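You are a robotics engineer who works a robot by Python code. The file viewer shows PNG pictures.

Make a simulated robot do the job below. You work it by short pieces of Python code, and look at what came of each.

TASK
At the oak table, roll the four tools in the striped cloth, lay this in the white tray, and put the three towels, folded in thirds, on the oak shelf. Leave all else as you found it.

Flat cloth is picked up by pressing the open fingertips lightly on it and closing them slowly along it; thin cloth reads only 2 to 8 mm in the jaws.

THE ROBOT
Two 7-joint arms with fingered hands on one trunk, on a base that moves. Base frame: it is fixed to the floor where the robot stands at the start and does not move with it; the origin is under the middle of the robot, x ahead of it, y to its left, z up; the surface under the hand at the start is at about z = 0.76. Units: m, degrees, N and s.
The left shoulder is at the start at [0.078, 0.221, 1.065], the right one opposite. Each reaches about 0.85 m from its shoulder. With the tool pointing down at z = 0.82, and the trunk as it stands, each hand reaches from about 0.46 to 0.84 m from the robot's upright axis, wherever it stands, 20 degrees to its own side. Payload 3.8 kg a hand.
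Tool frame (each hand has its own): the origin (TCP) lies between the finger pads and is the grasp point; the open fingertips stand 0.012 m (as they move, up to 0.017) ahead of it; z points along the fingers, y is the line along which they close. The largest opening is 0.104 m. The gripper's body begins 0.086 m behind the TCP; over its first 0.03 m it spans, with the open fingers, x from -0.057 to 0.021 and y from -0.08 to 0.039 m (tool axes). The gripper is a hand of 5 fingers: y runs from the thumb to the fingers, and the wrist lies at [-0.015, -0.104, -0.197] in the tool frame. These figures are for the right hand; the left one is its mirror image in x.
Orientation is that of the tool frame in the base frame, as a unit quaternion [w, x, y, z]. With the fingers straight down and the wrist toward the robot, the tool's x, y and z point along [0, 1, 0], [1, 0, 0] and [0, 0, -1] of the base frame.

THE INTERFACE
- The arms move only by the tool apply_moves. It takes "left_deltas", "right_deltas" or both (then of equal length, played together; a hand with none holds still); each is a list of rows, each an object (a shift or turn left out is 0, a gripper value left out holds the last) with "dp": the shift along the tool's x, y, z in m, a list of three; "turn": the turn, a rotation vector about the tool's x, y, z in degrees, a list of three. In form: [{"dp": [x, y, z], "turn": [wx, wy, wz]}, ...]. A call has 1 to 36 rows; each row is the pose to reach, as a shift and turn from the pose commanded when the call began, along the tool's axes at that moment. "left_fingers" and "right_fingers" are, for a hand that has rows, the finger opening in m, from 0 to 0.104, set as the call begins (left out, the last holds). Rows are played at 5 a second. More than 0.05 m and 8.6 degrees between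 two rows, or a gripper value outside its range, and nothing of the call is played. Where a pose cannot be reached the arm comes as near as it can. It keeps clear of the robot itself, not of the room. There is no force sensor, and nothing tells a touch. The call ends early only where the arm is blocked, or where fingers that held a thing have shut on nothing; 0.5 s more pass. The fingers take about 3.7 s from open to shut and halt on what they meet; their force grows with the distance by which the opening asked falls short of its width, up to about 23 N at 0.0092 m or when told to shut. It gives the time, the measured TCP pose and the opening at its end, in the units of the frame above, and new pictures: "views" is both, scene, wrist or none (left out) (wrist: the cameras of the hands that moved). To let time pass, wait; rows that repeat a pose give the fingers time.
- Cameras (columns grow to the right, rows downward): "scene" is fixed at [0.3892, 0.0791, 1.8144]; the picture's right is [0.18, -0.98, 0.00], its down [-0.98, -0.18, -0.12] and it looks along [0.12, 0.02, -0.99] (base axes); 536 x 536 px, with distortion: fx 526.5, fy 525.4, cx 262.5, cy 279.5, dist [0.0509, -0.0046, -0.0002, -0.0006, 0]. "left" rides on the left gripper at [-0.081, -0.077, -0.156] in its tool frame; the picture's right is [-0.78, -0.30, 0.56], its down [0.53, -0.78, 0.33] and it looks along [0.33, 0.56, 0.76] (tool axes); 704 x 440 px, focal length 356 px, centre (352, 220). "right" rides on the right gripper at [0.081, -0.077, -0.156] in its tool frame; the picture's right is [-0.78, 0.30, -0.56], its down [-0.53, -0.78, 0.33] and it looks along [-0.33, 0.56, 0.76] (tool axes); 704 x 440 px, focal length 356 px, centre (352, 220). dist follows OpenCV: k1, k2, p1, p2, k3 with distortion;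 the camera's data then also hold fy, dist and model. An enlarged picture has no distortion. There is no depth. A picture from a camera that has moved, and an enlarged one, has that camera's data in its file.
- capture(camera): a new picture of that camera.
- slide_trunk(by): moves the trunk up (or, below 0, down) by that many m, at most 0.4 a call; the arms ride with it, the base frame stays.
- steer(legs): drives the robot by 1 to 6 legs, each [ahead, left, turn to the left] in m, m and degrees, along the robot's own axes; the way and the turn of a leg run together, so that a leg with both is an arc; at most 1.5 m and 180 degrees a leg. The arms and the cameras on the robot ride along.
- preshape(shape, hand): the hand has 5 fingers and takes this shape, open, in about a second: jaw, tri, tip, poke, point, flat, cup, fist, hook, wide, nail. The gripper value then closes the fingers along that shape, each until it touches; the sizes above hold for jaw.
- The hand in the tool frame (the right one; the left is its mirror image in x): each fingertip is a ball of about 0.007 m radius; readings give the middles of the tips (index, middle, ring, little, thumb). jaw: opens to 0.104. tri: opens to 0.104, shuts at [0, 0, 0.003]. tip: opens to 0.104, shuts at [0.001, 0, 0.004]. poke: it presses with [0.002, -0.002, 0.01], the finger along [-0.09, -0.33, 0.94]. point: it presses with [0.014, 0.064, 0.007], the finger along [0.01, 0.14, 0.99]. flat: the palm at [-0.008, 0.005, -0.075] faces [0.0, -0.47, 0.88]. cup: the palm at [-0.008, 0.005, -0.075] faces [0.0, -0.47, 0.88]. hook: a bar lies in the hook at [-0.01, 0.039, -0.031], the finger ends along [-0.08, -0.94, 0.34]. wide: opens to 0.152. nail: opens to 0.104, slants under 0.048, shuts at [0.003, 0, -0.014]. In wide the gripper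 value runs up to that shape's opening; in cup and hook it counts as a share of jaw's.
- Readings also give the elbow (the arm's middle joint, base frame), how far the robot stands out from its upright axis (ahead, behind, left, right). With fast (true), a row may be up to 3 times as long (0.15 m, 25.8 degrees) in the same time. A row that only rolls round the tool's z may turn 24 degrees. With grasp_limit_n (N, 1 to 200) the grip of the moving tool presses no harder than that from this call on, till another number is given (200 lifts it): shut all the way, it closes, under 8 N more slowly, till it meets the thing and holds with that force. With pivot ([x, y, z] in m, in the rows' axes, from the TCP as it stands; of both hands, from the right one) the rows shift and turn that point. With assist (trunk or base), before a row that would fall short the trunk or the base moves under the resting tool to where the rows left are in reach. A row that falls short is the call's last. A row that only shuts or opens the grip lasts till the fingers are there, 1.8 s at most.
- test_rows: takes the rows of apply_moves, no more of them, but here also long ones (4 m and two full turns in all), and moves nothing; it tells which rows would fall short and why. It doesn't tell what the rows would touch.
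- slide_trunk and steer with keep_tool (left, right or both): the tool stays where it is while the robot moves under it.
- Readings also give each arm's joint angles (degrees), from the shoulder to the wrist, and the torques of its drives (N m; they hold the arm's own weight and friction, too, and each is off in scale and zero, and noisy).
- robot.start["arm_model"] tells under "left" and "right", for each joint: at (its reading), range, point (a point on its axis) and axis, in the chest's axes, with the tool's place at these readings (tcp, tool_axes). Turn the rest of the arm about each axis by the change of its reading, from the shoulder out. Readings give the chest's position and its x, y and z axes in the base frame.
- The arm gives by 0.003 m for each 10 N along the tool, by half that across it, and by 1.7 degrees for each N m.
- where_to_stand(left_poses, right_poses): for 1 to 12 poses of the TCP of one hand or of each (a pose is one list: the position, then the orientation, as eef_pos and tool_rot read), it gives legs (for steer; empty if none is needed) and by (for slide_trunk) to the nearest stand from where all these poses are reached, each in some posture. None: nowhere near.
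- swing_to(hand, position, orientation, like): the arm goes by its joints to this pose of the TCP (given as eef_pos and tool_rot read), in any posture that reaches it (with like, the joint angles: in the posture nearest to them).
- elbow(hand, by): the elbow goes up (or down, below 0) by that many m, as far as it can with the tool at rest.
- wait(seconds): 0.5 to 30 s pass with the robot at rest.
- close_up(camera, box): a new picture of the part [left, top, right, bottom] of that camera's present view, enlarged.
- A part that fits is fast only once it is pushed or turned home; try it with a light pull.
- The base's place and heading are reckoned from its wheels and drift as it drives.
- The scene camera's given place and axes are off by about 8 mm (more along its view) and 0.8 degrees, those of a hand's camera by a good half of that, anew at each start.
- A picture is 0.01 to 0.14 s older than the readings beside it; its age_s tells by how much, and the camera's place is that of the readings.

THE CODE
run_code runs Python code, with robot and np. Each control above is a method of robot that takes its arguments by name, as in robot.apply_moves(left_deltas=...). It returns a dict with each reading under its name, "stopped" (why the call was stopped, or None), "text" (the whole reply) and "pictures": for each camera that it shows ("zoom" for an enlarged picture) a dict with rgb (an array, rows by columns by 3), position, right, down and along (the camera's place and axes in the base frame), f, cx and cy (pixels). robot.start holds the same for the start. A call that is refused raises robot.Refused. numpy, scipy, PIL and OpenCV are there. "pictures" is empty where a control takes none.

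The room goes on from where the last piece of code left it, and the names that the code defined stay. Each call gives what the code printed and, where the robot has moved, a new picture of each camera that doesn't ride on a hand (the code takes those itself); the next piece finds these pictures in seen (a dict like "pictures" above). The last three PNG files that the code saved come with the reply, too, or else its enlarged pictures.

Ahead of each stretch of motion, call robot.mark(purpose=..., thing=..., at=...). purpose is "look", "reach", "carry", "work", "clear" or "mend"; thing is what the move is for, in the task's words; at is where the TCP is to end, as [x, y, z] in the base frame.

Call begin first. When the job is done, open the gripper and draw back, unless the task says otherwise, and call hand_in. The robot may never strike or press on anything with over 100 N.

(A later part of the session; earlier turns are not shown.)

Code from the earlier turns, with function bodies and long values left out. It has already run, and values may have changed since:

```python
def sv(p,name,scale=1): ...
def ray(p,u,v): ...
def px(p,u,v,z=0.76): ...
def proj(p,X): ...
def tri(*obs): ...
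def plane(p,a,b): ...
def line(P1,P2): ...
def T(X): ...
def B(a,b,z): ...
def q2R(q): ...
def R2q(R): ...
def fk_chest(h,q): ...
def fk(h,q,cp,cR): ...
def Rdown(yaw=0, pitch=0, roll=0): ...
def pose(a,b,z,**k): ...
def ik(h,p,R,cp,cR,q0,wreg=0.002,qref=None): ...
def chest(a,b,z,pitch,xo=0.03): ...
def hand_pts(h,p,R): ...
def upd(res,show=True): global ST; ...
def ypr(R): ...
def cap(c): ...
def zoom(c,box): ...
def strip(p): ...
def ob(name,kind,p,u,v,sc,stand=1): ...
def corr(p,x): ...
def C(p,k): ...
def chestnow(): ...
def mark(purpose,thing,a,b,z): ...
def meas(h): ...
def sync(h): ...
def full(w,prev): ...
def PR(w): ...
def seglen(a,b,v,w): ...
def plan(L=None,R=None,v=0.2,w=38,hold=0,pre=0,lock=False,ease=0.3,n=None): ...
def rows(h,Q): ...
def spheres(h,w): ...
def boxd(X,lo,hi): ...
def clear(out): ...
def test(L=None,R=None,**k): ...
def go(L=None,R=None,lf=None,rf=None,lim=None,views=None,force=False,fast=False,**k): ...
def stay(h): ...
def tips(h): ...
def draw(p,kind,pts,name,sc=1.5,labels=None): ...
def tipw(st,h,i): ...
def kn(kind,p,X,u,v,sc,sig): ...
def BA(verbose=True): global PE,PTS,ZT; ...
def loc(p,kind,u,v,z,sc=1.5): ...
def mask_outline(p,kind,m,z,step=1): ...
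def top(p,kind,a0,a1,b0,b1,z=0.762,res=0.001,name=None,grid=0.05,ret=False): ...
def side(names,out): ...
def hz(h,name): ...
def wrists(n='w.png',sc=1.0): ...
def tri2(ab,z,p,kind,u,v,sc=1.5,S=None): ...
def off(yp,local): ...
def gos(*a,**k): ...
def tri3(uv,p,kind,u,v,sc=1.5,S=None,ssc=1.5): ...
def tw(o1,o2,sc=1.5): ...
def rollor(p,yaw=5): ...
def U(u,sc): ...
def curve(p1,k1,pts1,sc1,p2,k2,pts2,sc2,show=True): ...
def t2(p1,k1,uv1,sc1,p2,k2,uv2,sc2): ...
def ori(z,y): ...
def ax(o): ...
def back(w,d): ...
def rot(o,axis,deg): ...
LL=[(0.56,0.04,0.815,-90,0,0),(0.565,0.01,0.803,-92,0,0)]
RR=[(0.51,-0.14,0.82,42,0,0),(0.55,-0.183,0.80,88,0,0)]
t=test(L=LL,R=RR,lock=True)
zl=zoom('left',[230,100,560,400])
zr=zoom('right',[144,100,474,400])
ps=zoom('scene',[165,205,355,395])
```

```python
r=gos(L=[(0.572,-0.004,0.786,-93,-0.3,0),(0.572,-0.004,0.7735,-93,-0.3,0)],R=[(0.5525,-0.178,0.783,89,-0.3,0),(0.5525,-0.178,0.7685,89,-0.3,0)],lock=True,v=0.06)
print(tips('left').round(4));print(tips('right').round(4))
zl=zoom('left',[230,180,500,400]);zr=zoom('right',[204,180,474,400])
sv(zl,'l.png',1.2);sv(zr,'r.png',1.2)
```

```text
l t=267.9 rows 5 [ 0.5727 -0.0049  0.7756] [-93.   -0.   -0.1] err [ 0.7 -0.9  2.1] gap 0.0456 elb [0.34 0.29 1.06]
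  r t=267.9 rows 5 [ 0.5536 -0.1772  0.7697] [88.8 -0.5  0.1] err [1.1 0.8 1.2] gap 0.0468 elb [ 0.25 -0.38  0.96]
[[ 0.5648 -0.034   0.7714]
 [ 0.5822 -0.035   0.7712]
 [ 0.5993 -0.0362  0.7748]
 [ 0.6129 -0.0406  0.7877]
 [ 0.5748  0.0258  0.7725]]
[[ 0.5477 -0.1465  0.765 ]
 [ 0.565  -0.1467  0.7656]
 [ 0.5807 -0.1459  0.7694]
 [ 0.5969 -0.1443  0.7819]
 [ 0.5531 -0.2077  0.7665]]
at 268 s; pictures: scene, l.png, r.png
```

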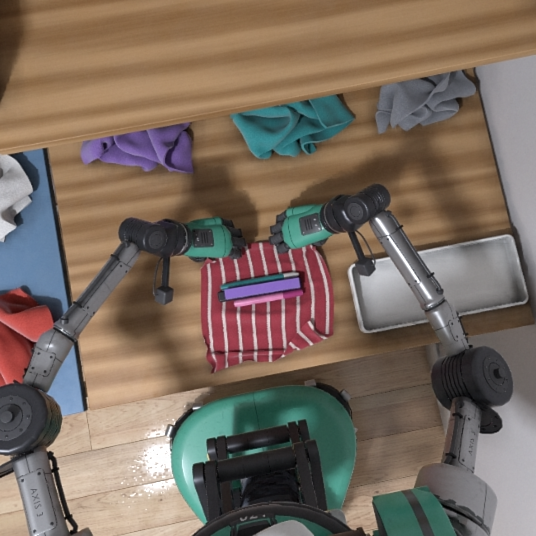

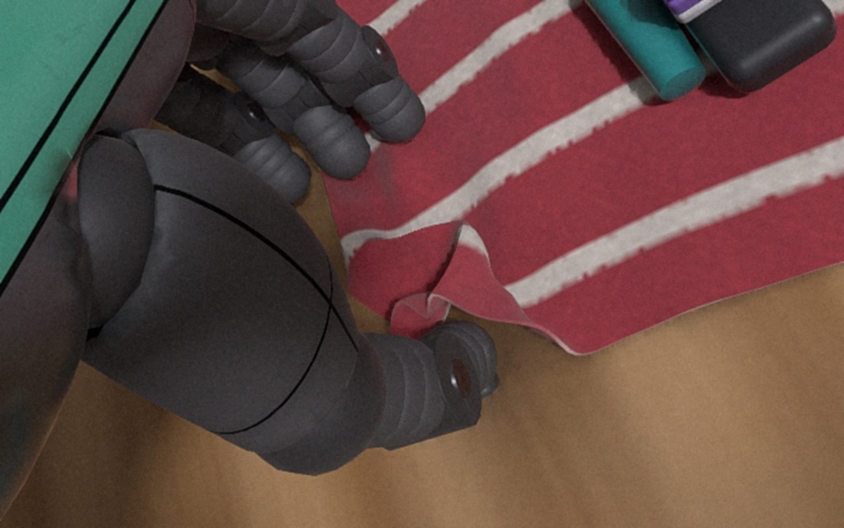

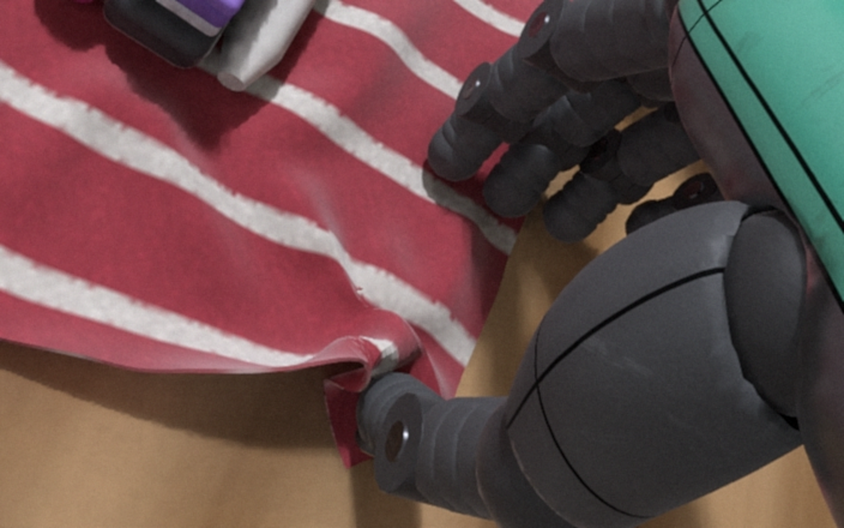

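```python
r=gos(L=[(0.571,-0.018,0.7735,-93,-0.3,0)],R=[(0.5525,-0.164,0.7675,89,-0.3,0)],lf=0.0,rf=0.0,lim=15,n=9,ease=0,hold=1,lock=True)
zl=zoom('left',[230,180,500,400]);zr=zoom('right',[204,180,474,400])
sv(zl,'l.png',1.2);sv(zr,'r.png',1.2)
ps=zoom('scene',[165,205,355,395])
top(ps,'scene',0.42,0.62,-0.25,0.10,z=0.77,res=0.00033,name='t.png',grid=0.02)
```

```text
!! clearance {'shelf': 0.104, 'wall': 0.28, 'hands': -0.005}
at 268 s; pictures: l.png, r.png, t.png
```

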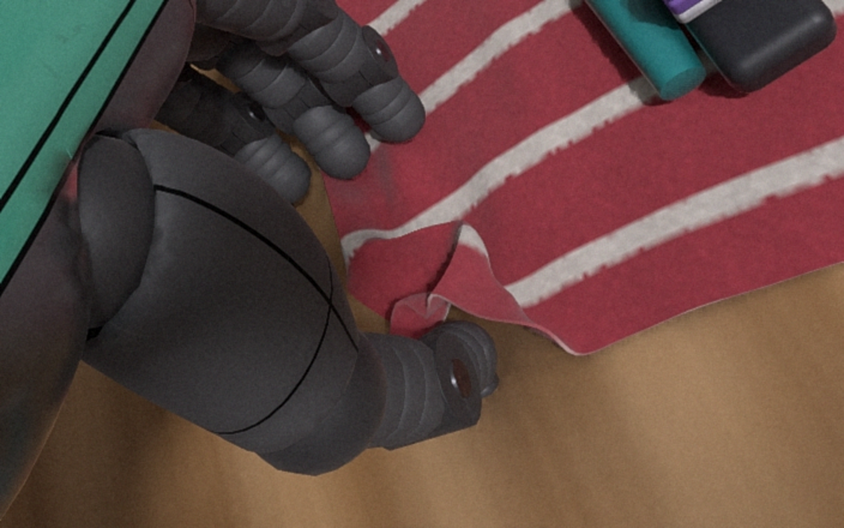

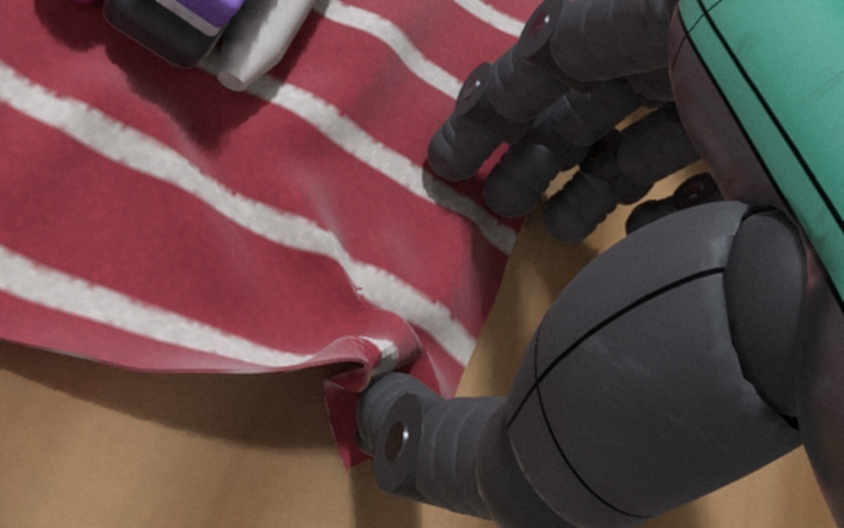

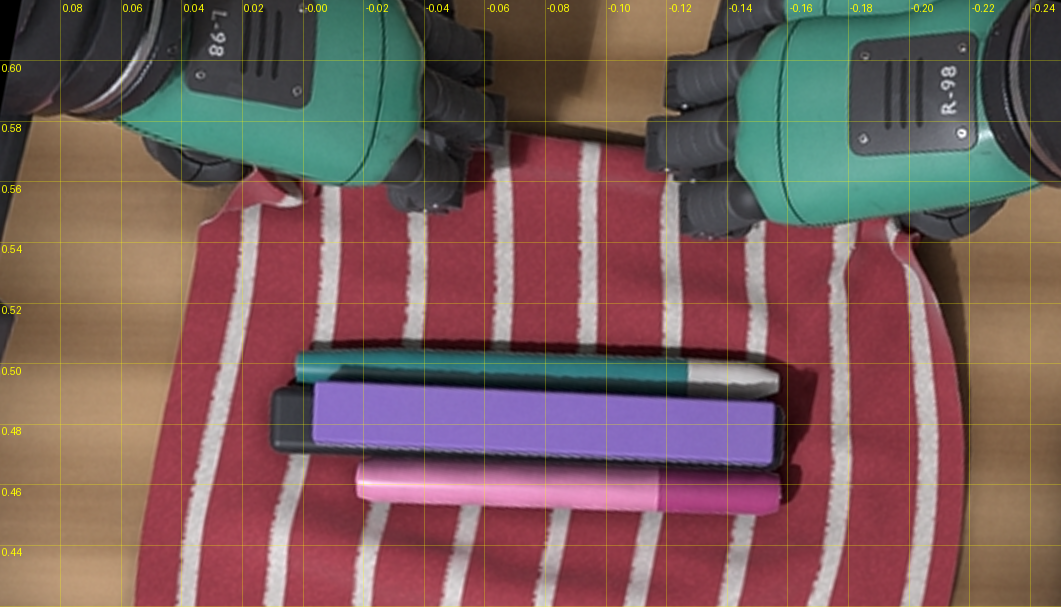

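```python
r=gos(L=[(0.571,-0.017,0.7735,-93,-0.3,0)],R=[(0.5525,-0.165,0.7675,89,-0.3,0)],lf=0.0,rf=0.0,lim=15,n=9,ease=0,hold=1,lock=True,force=True)
zl=zoom('left',[230,180,500,400]);zr=zoom('right',[204,180,474,400])
sv(zl,'l.png',1.2);sv(zr,'r.png',1.2)
ps=zoom('scene',[165,205,355,395])
top(ps,'scene',0.42,0.62,-0.25,0.10,z=0.77,res=0.00033,name='t.png',grid=0.02)
```

```text
l t=270.4 rows 10 [ 0.5712 -0.0168  0.7765] [-92.9  -0.2   0. ] err [0.2 0.2 3. ] gap 0.0 elb [0.34 0.28 1.06]
  r t=270.4 rows 10 [ 0.5525 -0.1641  0.7707] [89.  -0.2 -0.1] err [-0.   0.9  3.2] gap 0.0 elb [ 0.26 -0.38  0.96]
at 271 s; pictures: scene, l.png, r.png, t.png
```

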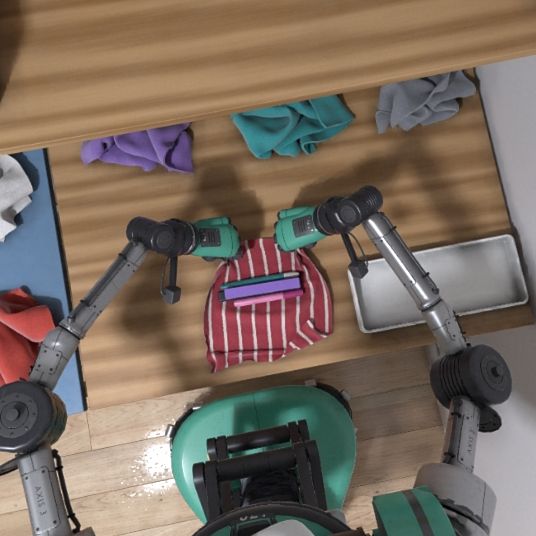

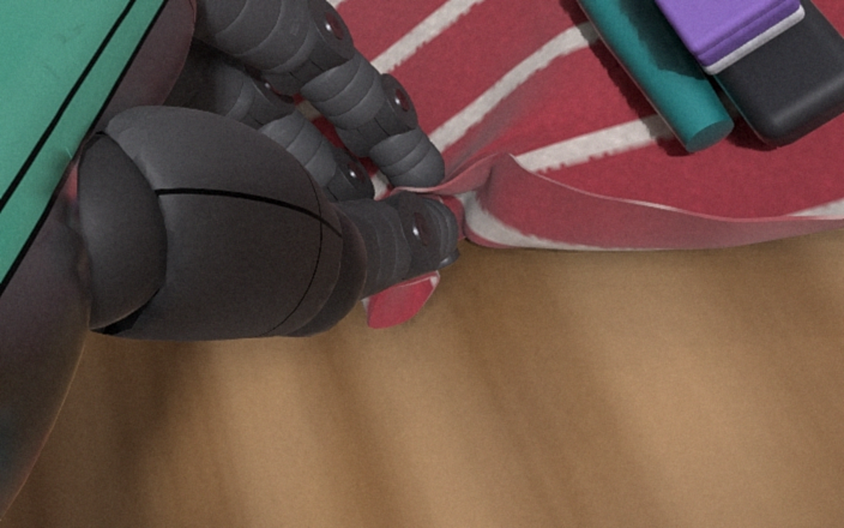

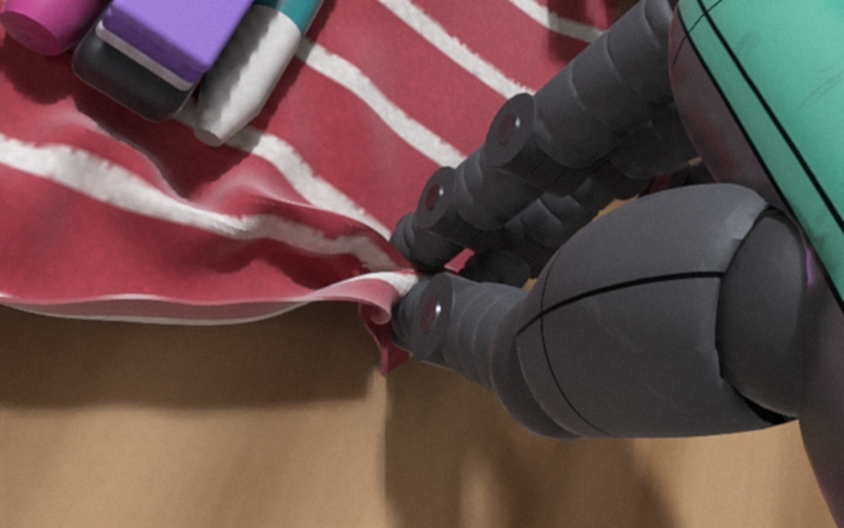

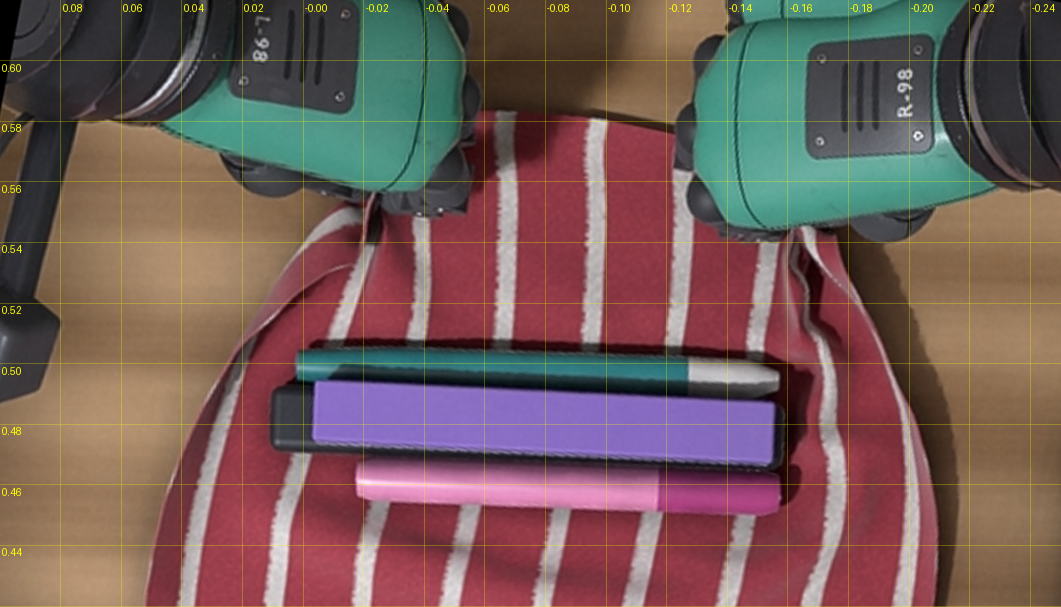

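```python
LL=[(0.558,-0.016,0.797,-93,0,6),(0.536,-0.015,0.818,-93,0,16),(0.509,-0.015,0.825,-93,0,26),(0.485,-0.014,0.819,-92,0,35),(0.469,-0.014,0.803,-92,0,40)]
RR=[(0.541,-0.165,0.791,89,0,-6),(0.521,-0.165,0.81,89,0,-16),(0.4965,-0.165,0.816,88,0,-26),(0.475,-0.165,0.811,88,0,-35),(0.459,-0.165,0.798,88,0,-40)]
t=test(L=LL,R=RR,lock=True,v=0.07)
if 'every row' in t['text']:
    r=gos(L=LL,R=RR,lock=True,v=0.07,force=True)
zl=zoom('left',[230,100,560,400]);zr=zoom('right',[144,100,474,400])
sv(zl,'l.png',1.5);sv(zr,'r.png',1.5)
ps=zoom('scene',[165,205,355,395])
top(ps,'scene',0.30,0.56,-0.25,0.10,z=0.78,res=0.00033,name='t.png',grid=0.02)
```

```text
11 rows {'shelf': 0.105, 'wall': 0.288, 'hands': -0.007}
every row is in reach
left fingertips at the last pose, as now bent (base frame): [[0.445, 0.143, 0.796], [0.453, 0.16, 0.807], [0.463, 0.163, 0.821], [0.468, 0.162, 0.84], [0.443, 0.157, 0.799]]
right fingertips at the last pose, as now bent (base frame): [[0.485, 0.017, 0.79], [0.499, 0.018, 0.802], [0.508, 0.018, 0.815], [0.511, 0.023, 0.835], [0.493, 0.006, 0.795]]
  l t=273.6 rows 11 [ 0.4686 -0.014   0.8044] [-91.7   0.2  40.1] err [-0.4 -0.   1.4] gap 0.0 elb [0.29 0.4  1.07]
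  r t=273.6 rows 11 [ 0.4592 -0.1639  0.8006] [ 87.9   0.2 -40.4] err [0.2 1.1 2.6] gap 0.0 elb [ 0.1  -0.49  1.01]
at 274 s; pictures: scene, l.png, r.png, t.png
```

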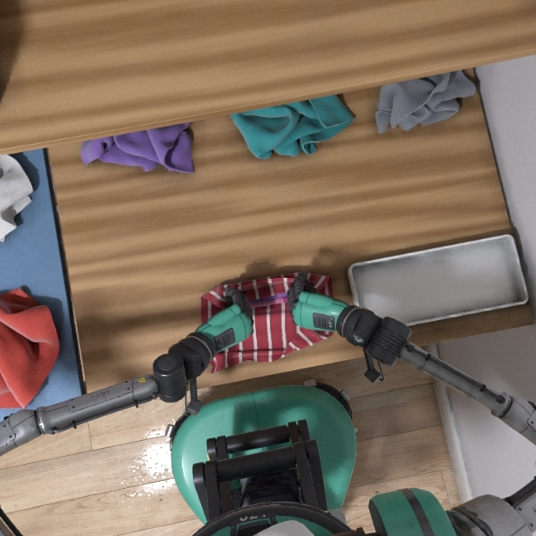

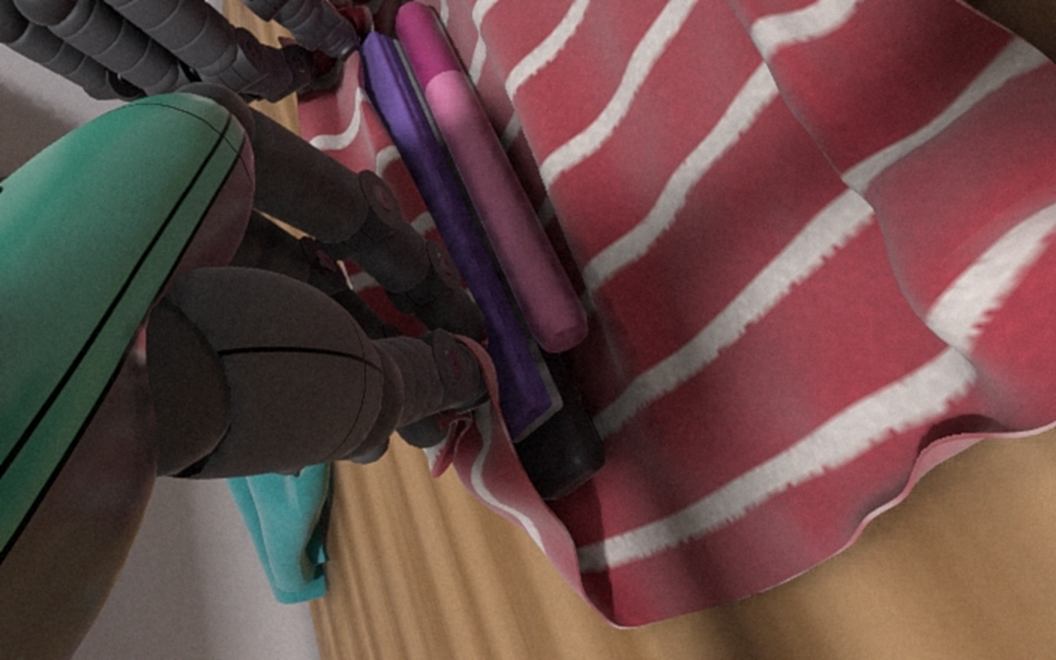

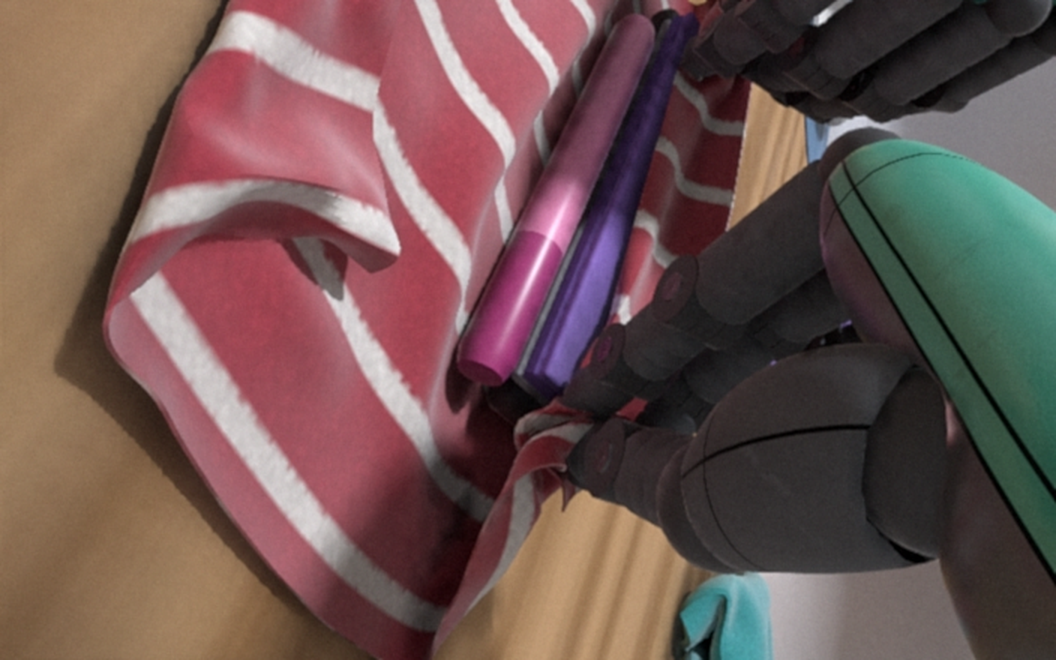

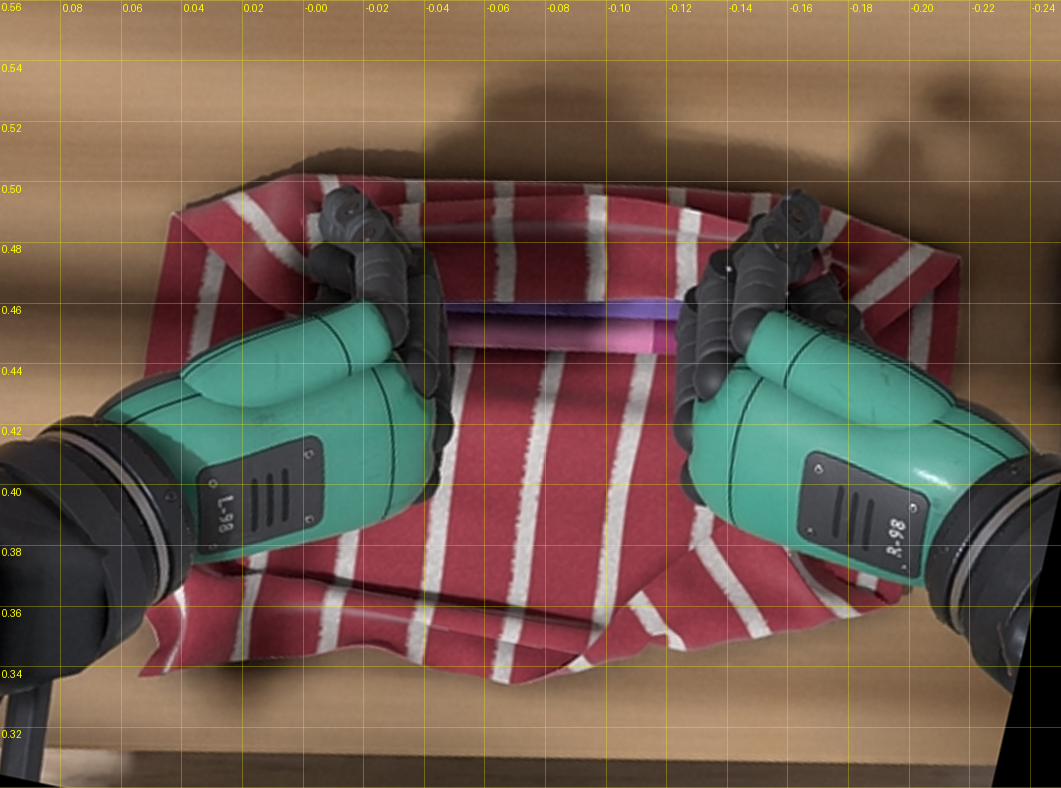

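```python
r=gos(L=[(0.469,-0.012,0.808,-92,1,40)],R=[(0.459,-0.167,0.805,88,1,-40)],lf=0.04,rf=0.04,lock=True,n=4,ease=0,force=True)
r=gos(L=[(0.474,-0.012,0.826,-92,2,38),(0.50,-0.012,0.83,-92,2.5,34)],R=[(0.464,-0.167,0.823,88,2,-38),(0.49,-0.167,0.827,88,2.5,-34)],lock=True,v=0.1,force=True)
zl=zoom('left',[280,60,610,360]);zr=zoom('right',[94,60,424,360])
sv(zl,'l.png',1.5);sv(zr,'r.png',1.5)
ps=zoom('scene',[165,205,355,395])
top(ps,'scene',0.30,0.56,-0.25,0.10,z=0.78,res=0.00033,name='t.png',grid=0.02)
```

```text
l t=274.9 rows 4 [ 0.4695 -0.0125  0.8077] [-91.9   0.9  39.9] err [ 0.5 -0.5 -0.3] gap 0.0392 elb [0.29 0.4  1.07]
  r t=274.9 rows 4 [ 0.4596 -0.1668  0.8045] [ 87.8   0.9 -40.2] err [ 0.6  0.2 -0.5] gap 0.0388 elb [ 0.1  -0.49  1.01]
  l t=276.2 rows 4 [ 0.5007 -0.0122  0.8293] [-91.8   2.7  34.1] err [ 0.7 -0.2 -0.7] gap 0.0392 elb [0.3  0.39 1.12]
  r t=276.2 rows 4 [ 0.4908 -0.1669  0.8274] [ 87.9   2.8 -34.2] err [0.8 0.1 0.4] gap 0.0392 elb [ 0.13 -0.48  1.  ]
at 276 s; pictures: scene, l.png, r.png, t.png
```

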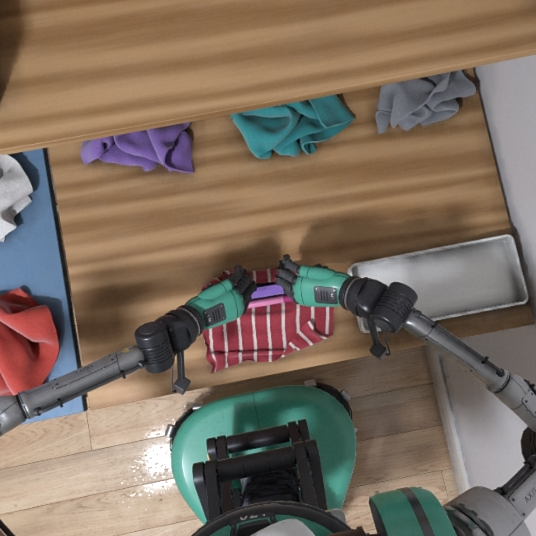

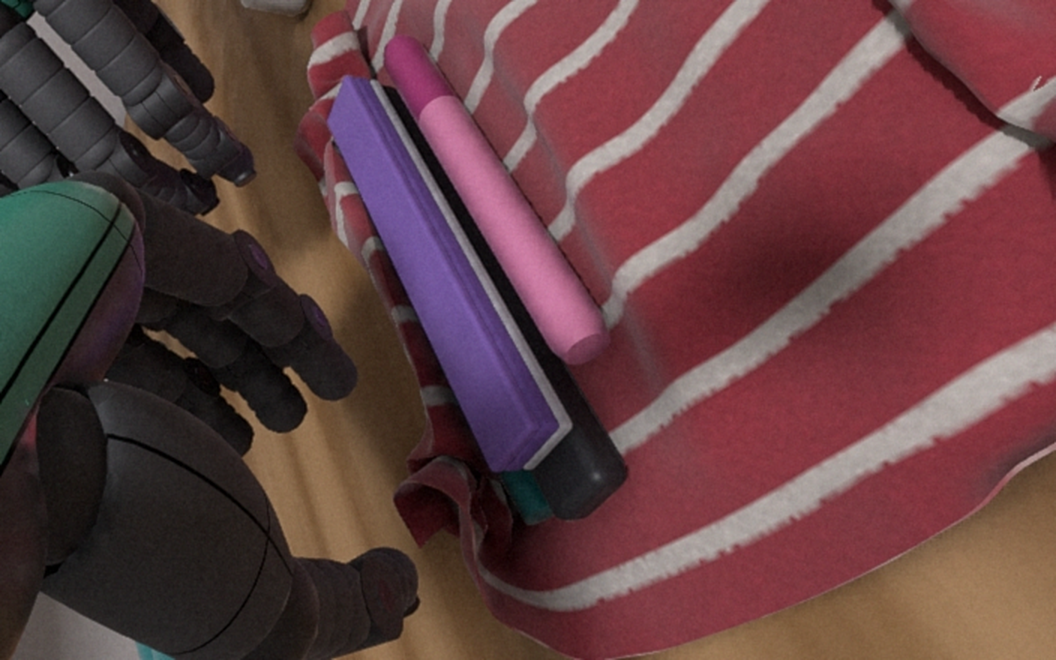

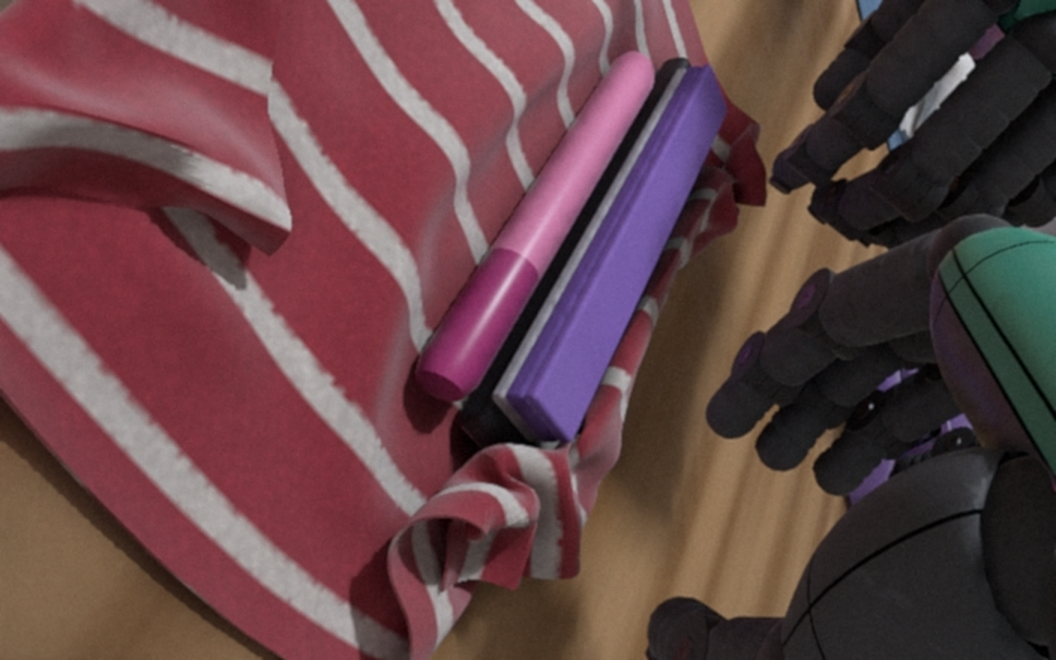

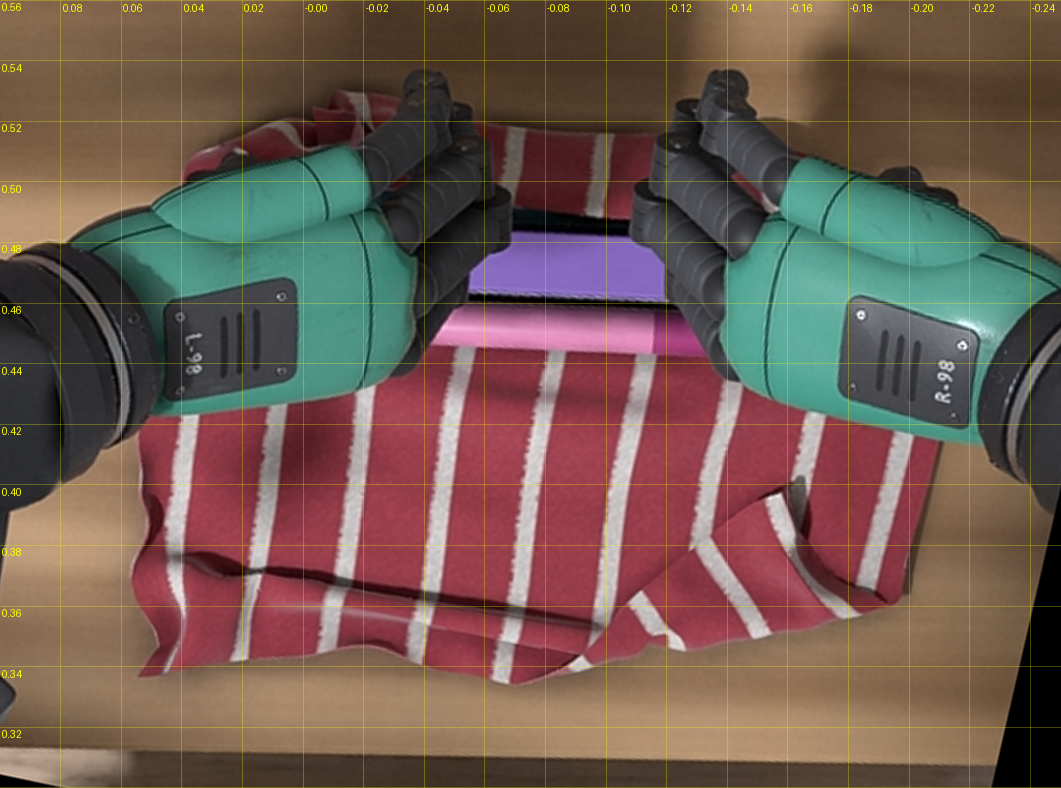

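```python
r=gos(L=[(0.553,-0.004,0.812,-92,1,12)],R=[(0.543,-0.172,0.809,88,1,-12)],lock=True,v=0.1,force=True)
zl=zoom('left',[280,100,560,340]);zr=zoom('right',[144,100,424,340])
sv(zl,'l.png',1.5);sv(zr,'r.png',1.5)
ps=zoom('scene',[180,235,345,325])
top(ps,'scene',0.42,0.58,-0.25,0.08,z=0.775,res=0.00027,name='t.png',grid=0.02)
```

```text
l t=277.7 rows 5 [ 0.5536 -0.0047  0.8114] [-92.    1.3  11.9] err [ 0.6 -0.7 -0.6] gap 0.0392 elb [0.33 0.34 1.12]
  r t=277.7 rows 5 [ 0.5438 -0.1717  0.8092] [ 87.9   1.3 -12. ] err [0.8 0.3 0.2] gap 0.0392 elb [ 0.22 -0.42  0.97]
at 278 s; pictures: scene, l.png, r.png, t.png
```

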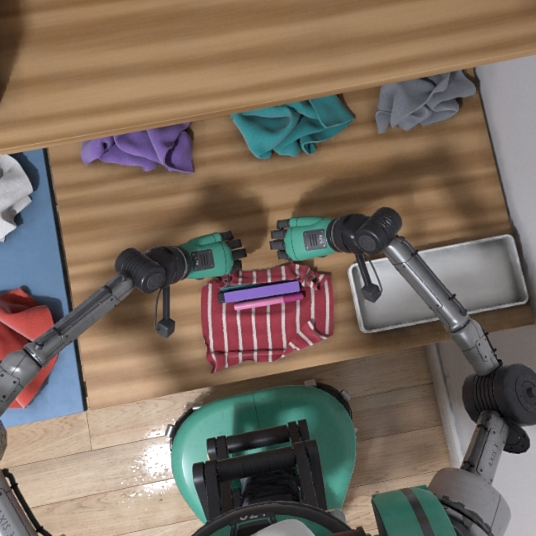

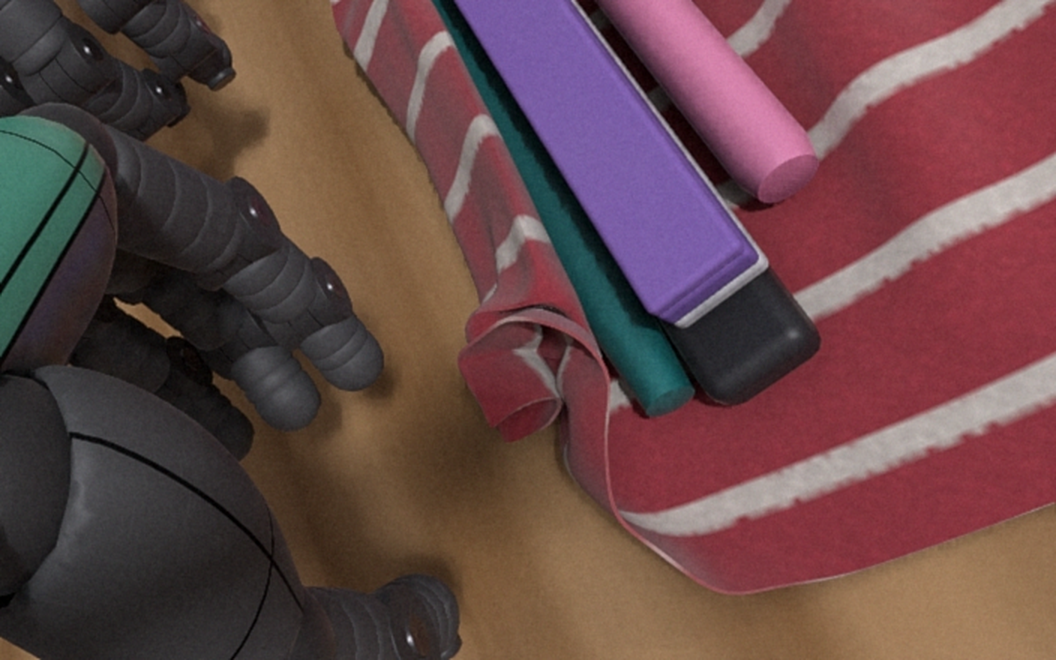

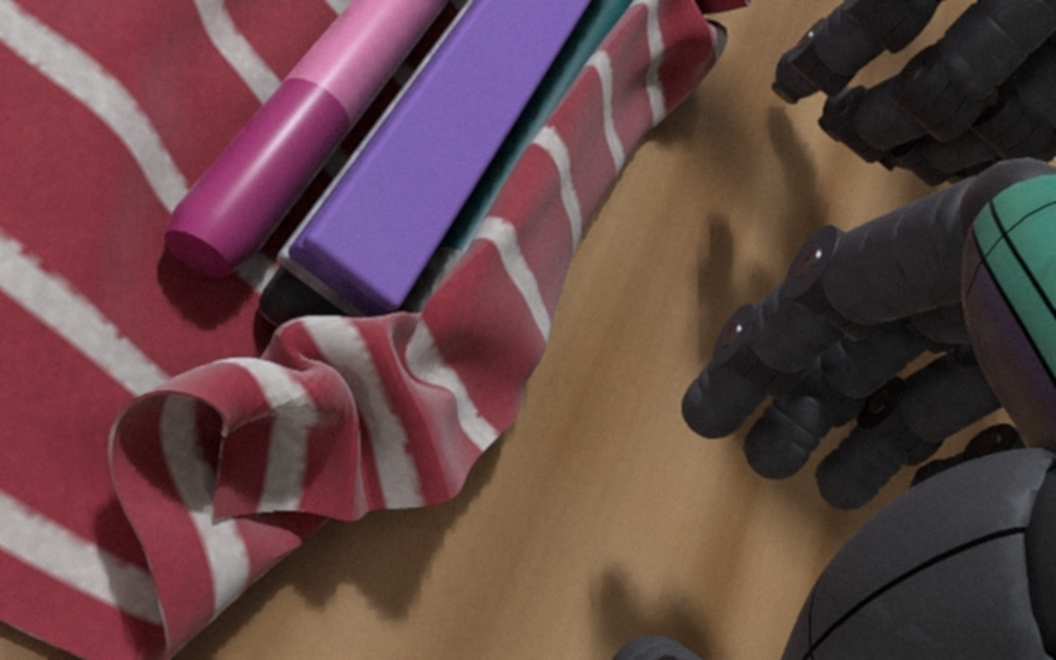

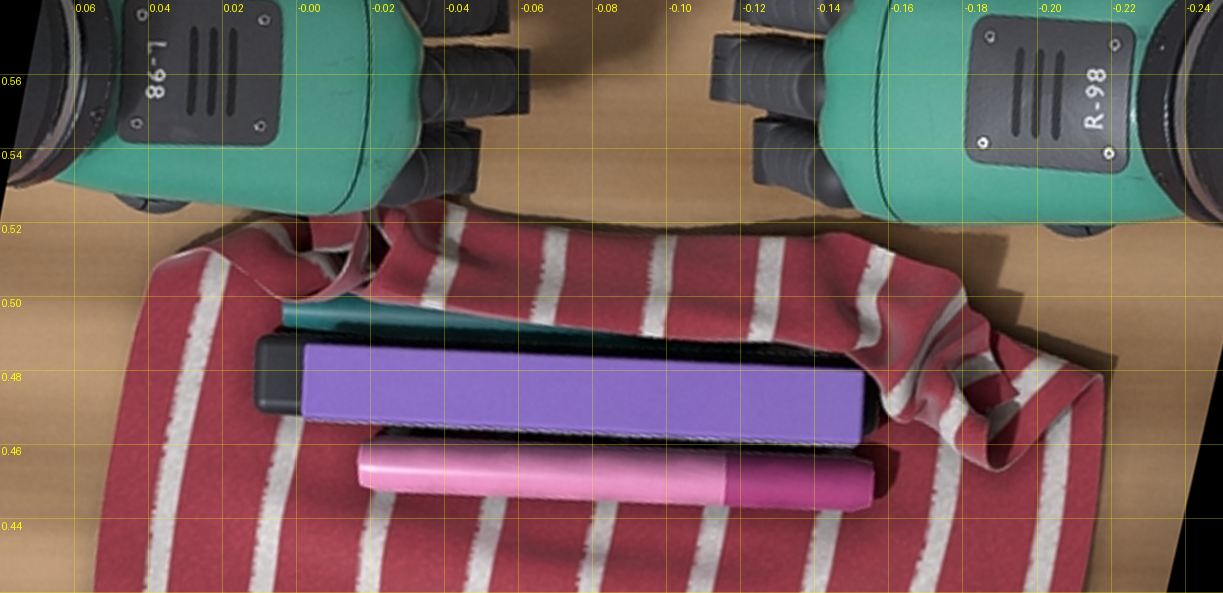

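```python
mark('mend','far flap of the striped cloth',0.565,0.035,0.779)
LL=[(0.51,0.03,0.812,-91,1,18),(0.487,0.039,0.80,-90,1,22),(0.485,0.039,0.7795,-90,1,22)]
RR=[(0.48,-0.197,0.813,88,1,-18),(0.44,-0.204,0.798,88,1,-22),(0.436,-0.204,0.776,88,1,-22)]
t=test(L=LL,R=RR,lock=True,v=0.12)
if 'every row' in t['text']:
    r=gos(L=LL,R=RR,lock=True,v=0.12,lf=0.013,rf=0.013,force=True)
    r=gos(L=[(0.505,0.036,0.7795,-90,1,22),(0.562,0.028,0.779,-90,1,22)],R=[(0.47,-0.204,0.776,88,1,-22),(0.54,-0.2,0.7755,88,1,-22)],lock=True,v=0.06)
zl=zoom('left',[230,60,600,400]);zr=zoom('right',[104,60,474,400])
sv(zl,'l.png',1.5);sv(zr,'r.png',1.5)
ps=zoom('scene',[165,205,355,395])
top(ps,'scene',0.30,0.62,-0.25,0.10,z=0.77,res=0.00033,name='t.png',grid=0.02)
```

```text
8 rows {'shelf': 0.142, 'wall': 0.251, 'hands': 0.017}
every row is in reach
left fingertips at the last pose, as now bent (base frame): [[0.444, 0.185, 0.774], [0.459, 0.19, 0.78], [0.472, 0.196, 0.79], [0.482, 0.197, 0.807], [0.429, 0.238, 0.776]]
right fingertips at the last pose, as now bent (base frame): [[0.467, -0.007, 0.771], [0.482, -0.002, 0.777], [0.495, 0.002, 0.787], [0.503, 0.007, 0.803], [0.491, -0.058, 0.773]]
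  l t=279.8 rows 8 [0.4851 0.0385 0.7795] [-90.2   1.1  21.7] err [ 0.1 -0.5  0. ] gap 0.012 elb [0.3  0.4  1.13]
  r t=279.8 rows 8 [ 0.436  -0.2035  0.7757] [ 87.8   1.  -21.9] err [ 0.   0.5 -0.3] gap 0.0136 elb [ 0.11 -0.5   1.02]
  l t=282.4 rows 11 [0.5626 0.028  0.7787] [-90.1   1.   21.7] err [ 0.6  0.  -0.3] gap 0.012 elb [0.31 0.37 1.1 ]
  r t=282.4 rows 11 [ 0.5412 -0.2003  0.7751] [ 87.7   1.2 -21.9] err [ 1.2 -0.3 -0.4] gap 0.0136 elb [ 0.18 -0.44  0.96]
at 282 s; pictures: scene, l.png, r.png, t.png
```

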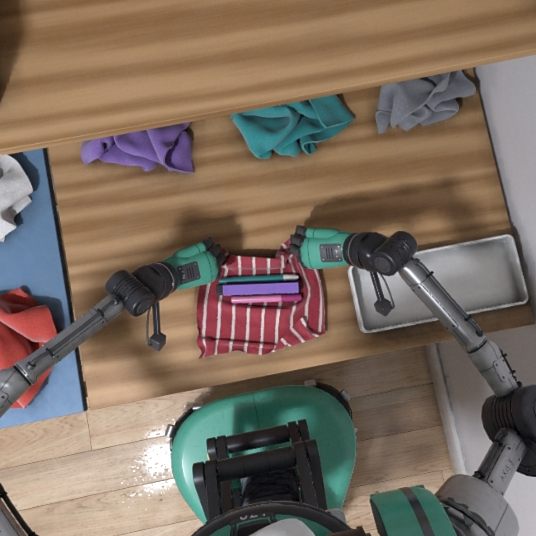

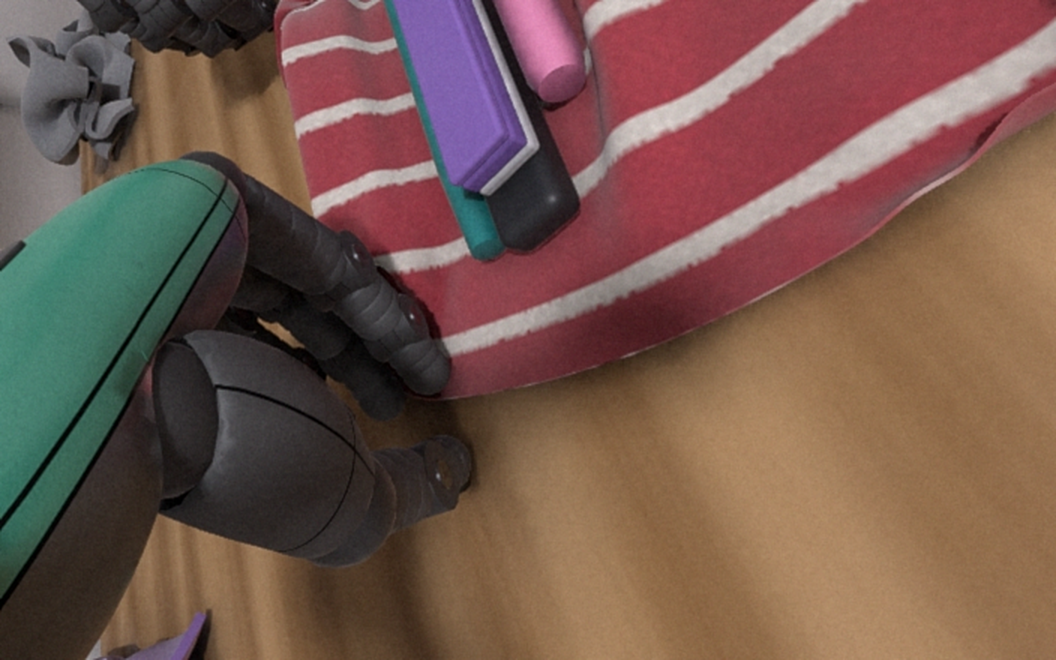

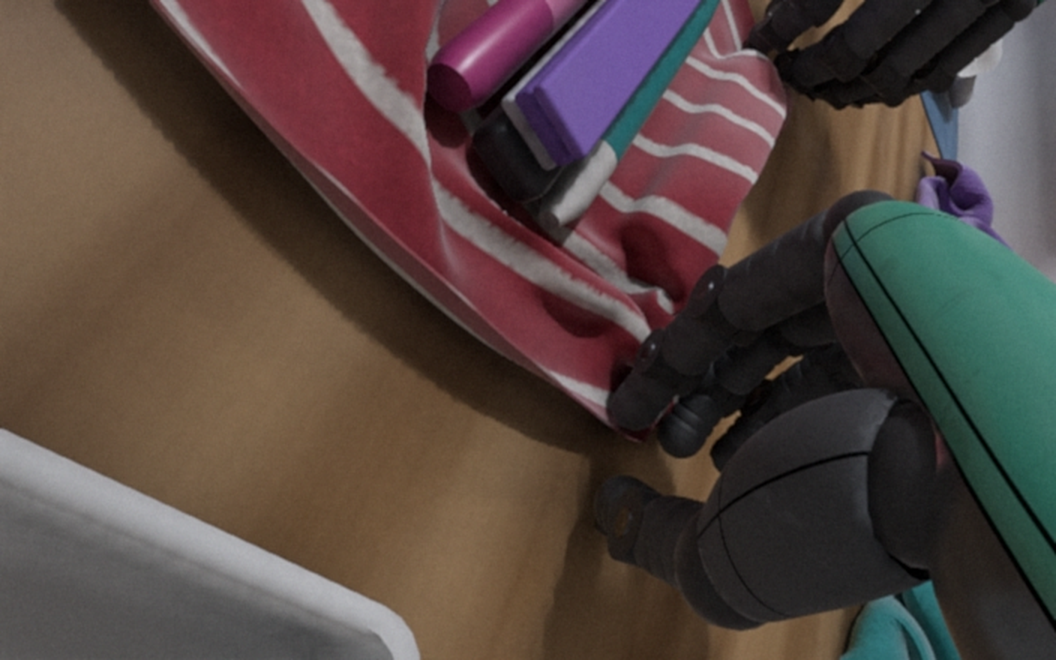

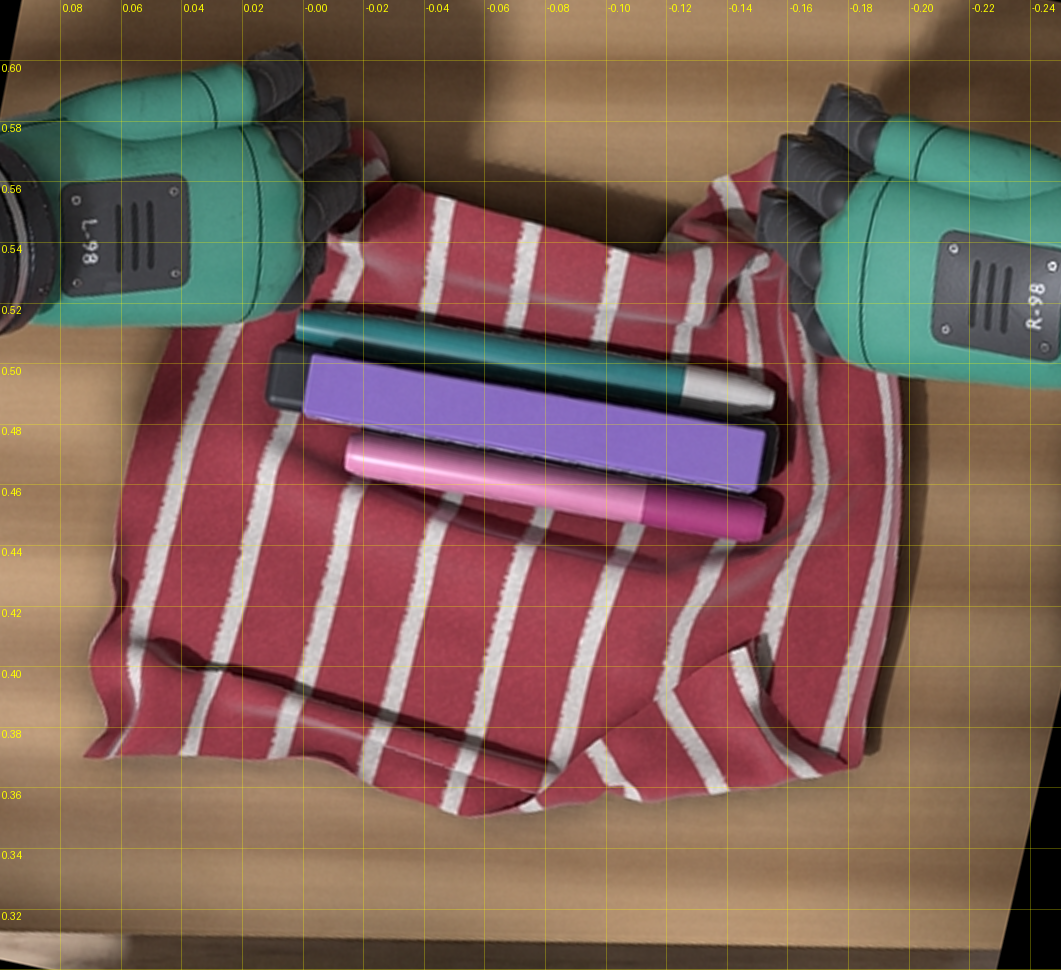

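```python
r=gos(L=[(0.565,0.03,0.797,-91,1,20),(0.578,0.03,0.815,-96,0,4)],R=[(0.543,-0.201,0.793,87,1,-20),(0.555,-0.195,0.812,84,0,-4)],lock=True,v=0.1,lf=0.046,rf=0.046)
zl=zoom('left',[230,100,530,400]);zr=zoom('right',[174,100,474,400])
sv(zl,'l.png',1.5);sv(zr,'r.png',1.5)
ps=zoom('scene',[165,205,355,395])
top(ps,'scene',0.42,0.62,-0.25,0.10,z=0.77,res=0.00033,name='t.png',grid=0.02)
```

```text
l t=283.9 rows 5 [0.5789 0.0304 0.8145] [-96.    0.3   4. ] err [ 0.9  0.4 -0.5] gap 0.044 elb [0.34 0.33 1.09]
  r t=283.9 rows 5 [ 0.5556 -0.195   0.812 ] [83.9 -0.2 -3.9] err [ 0.6 -0.   0. ] gap 0.0452 elb [ 0.24 -0.41  0.97]
at 284 s; pictures: scene, l.png, r.png, t.png
```

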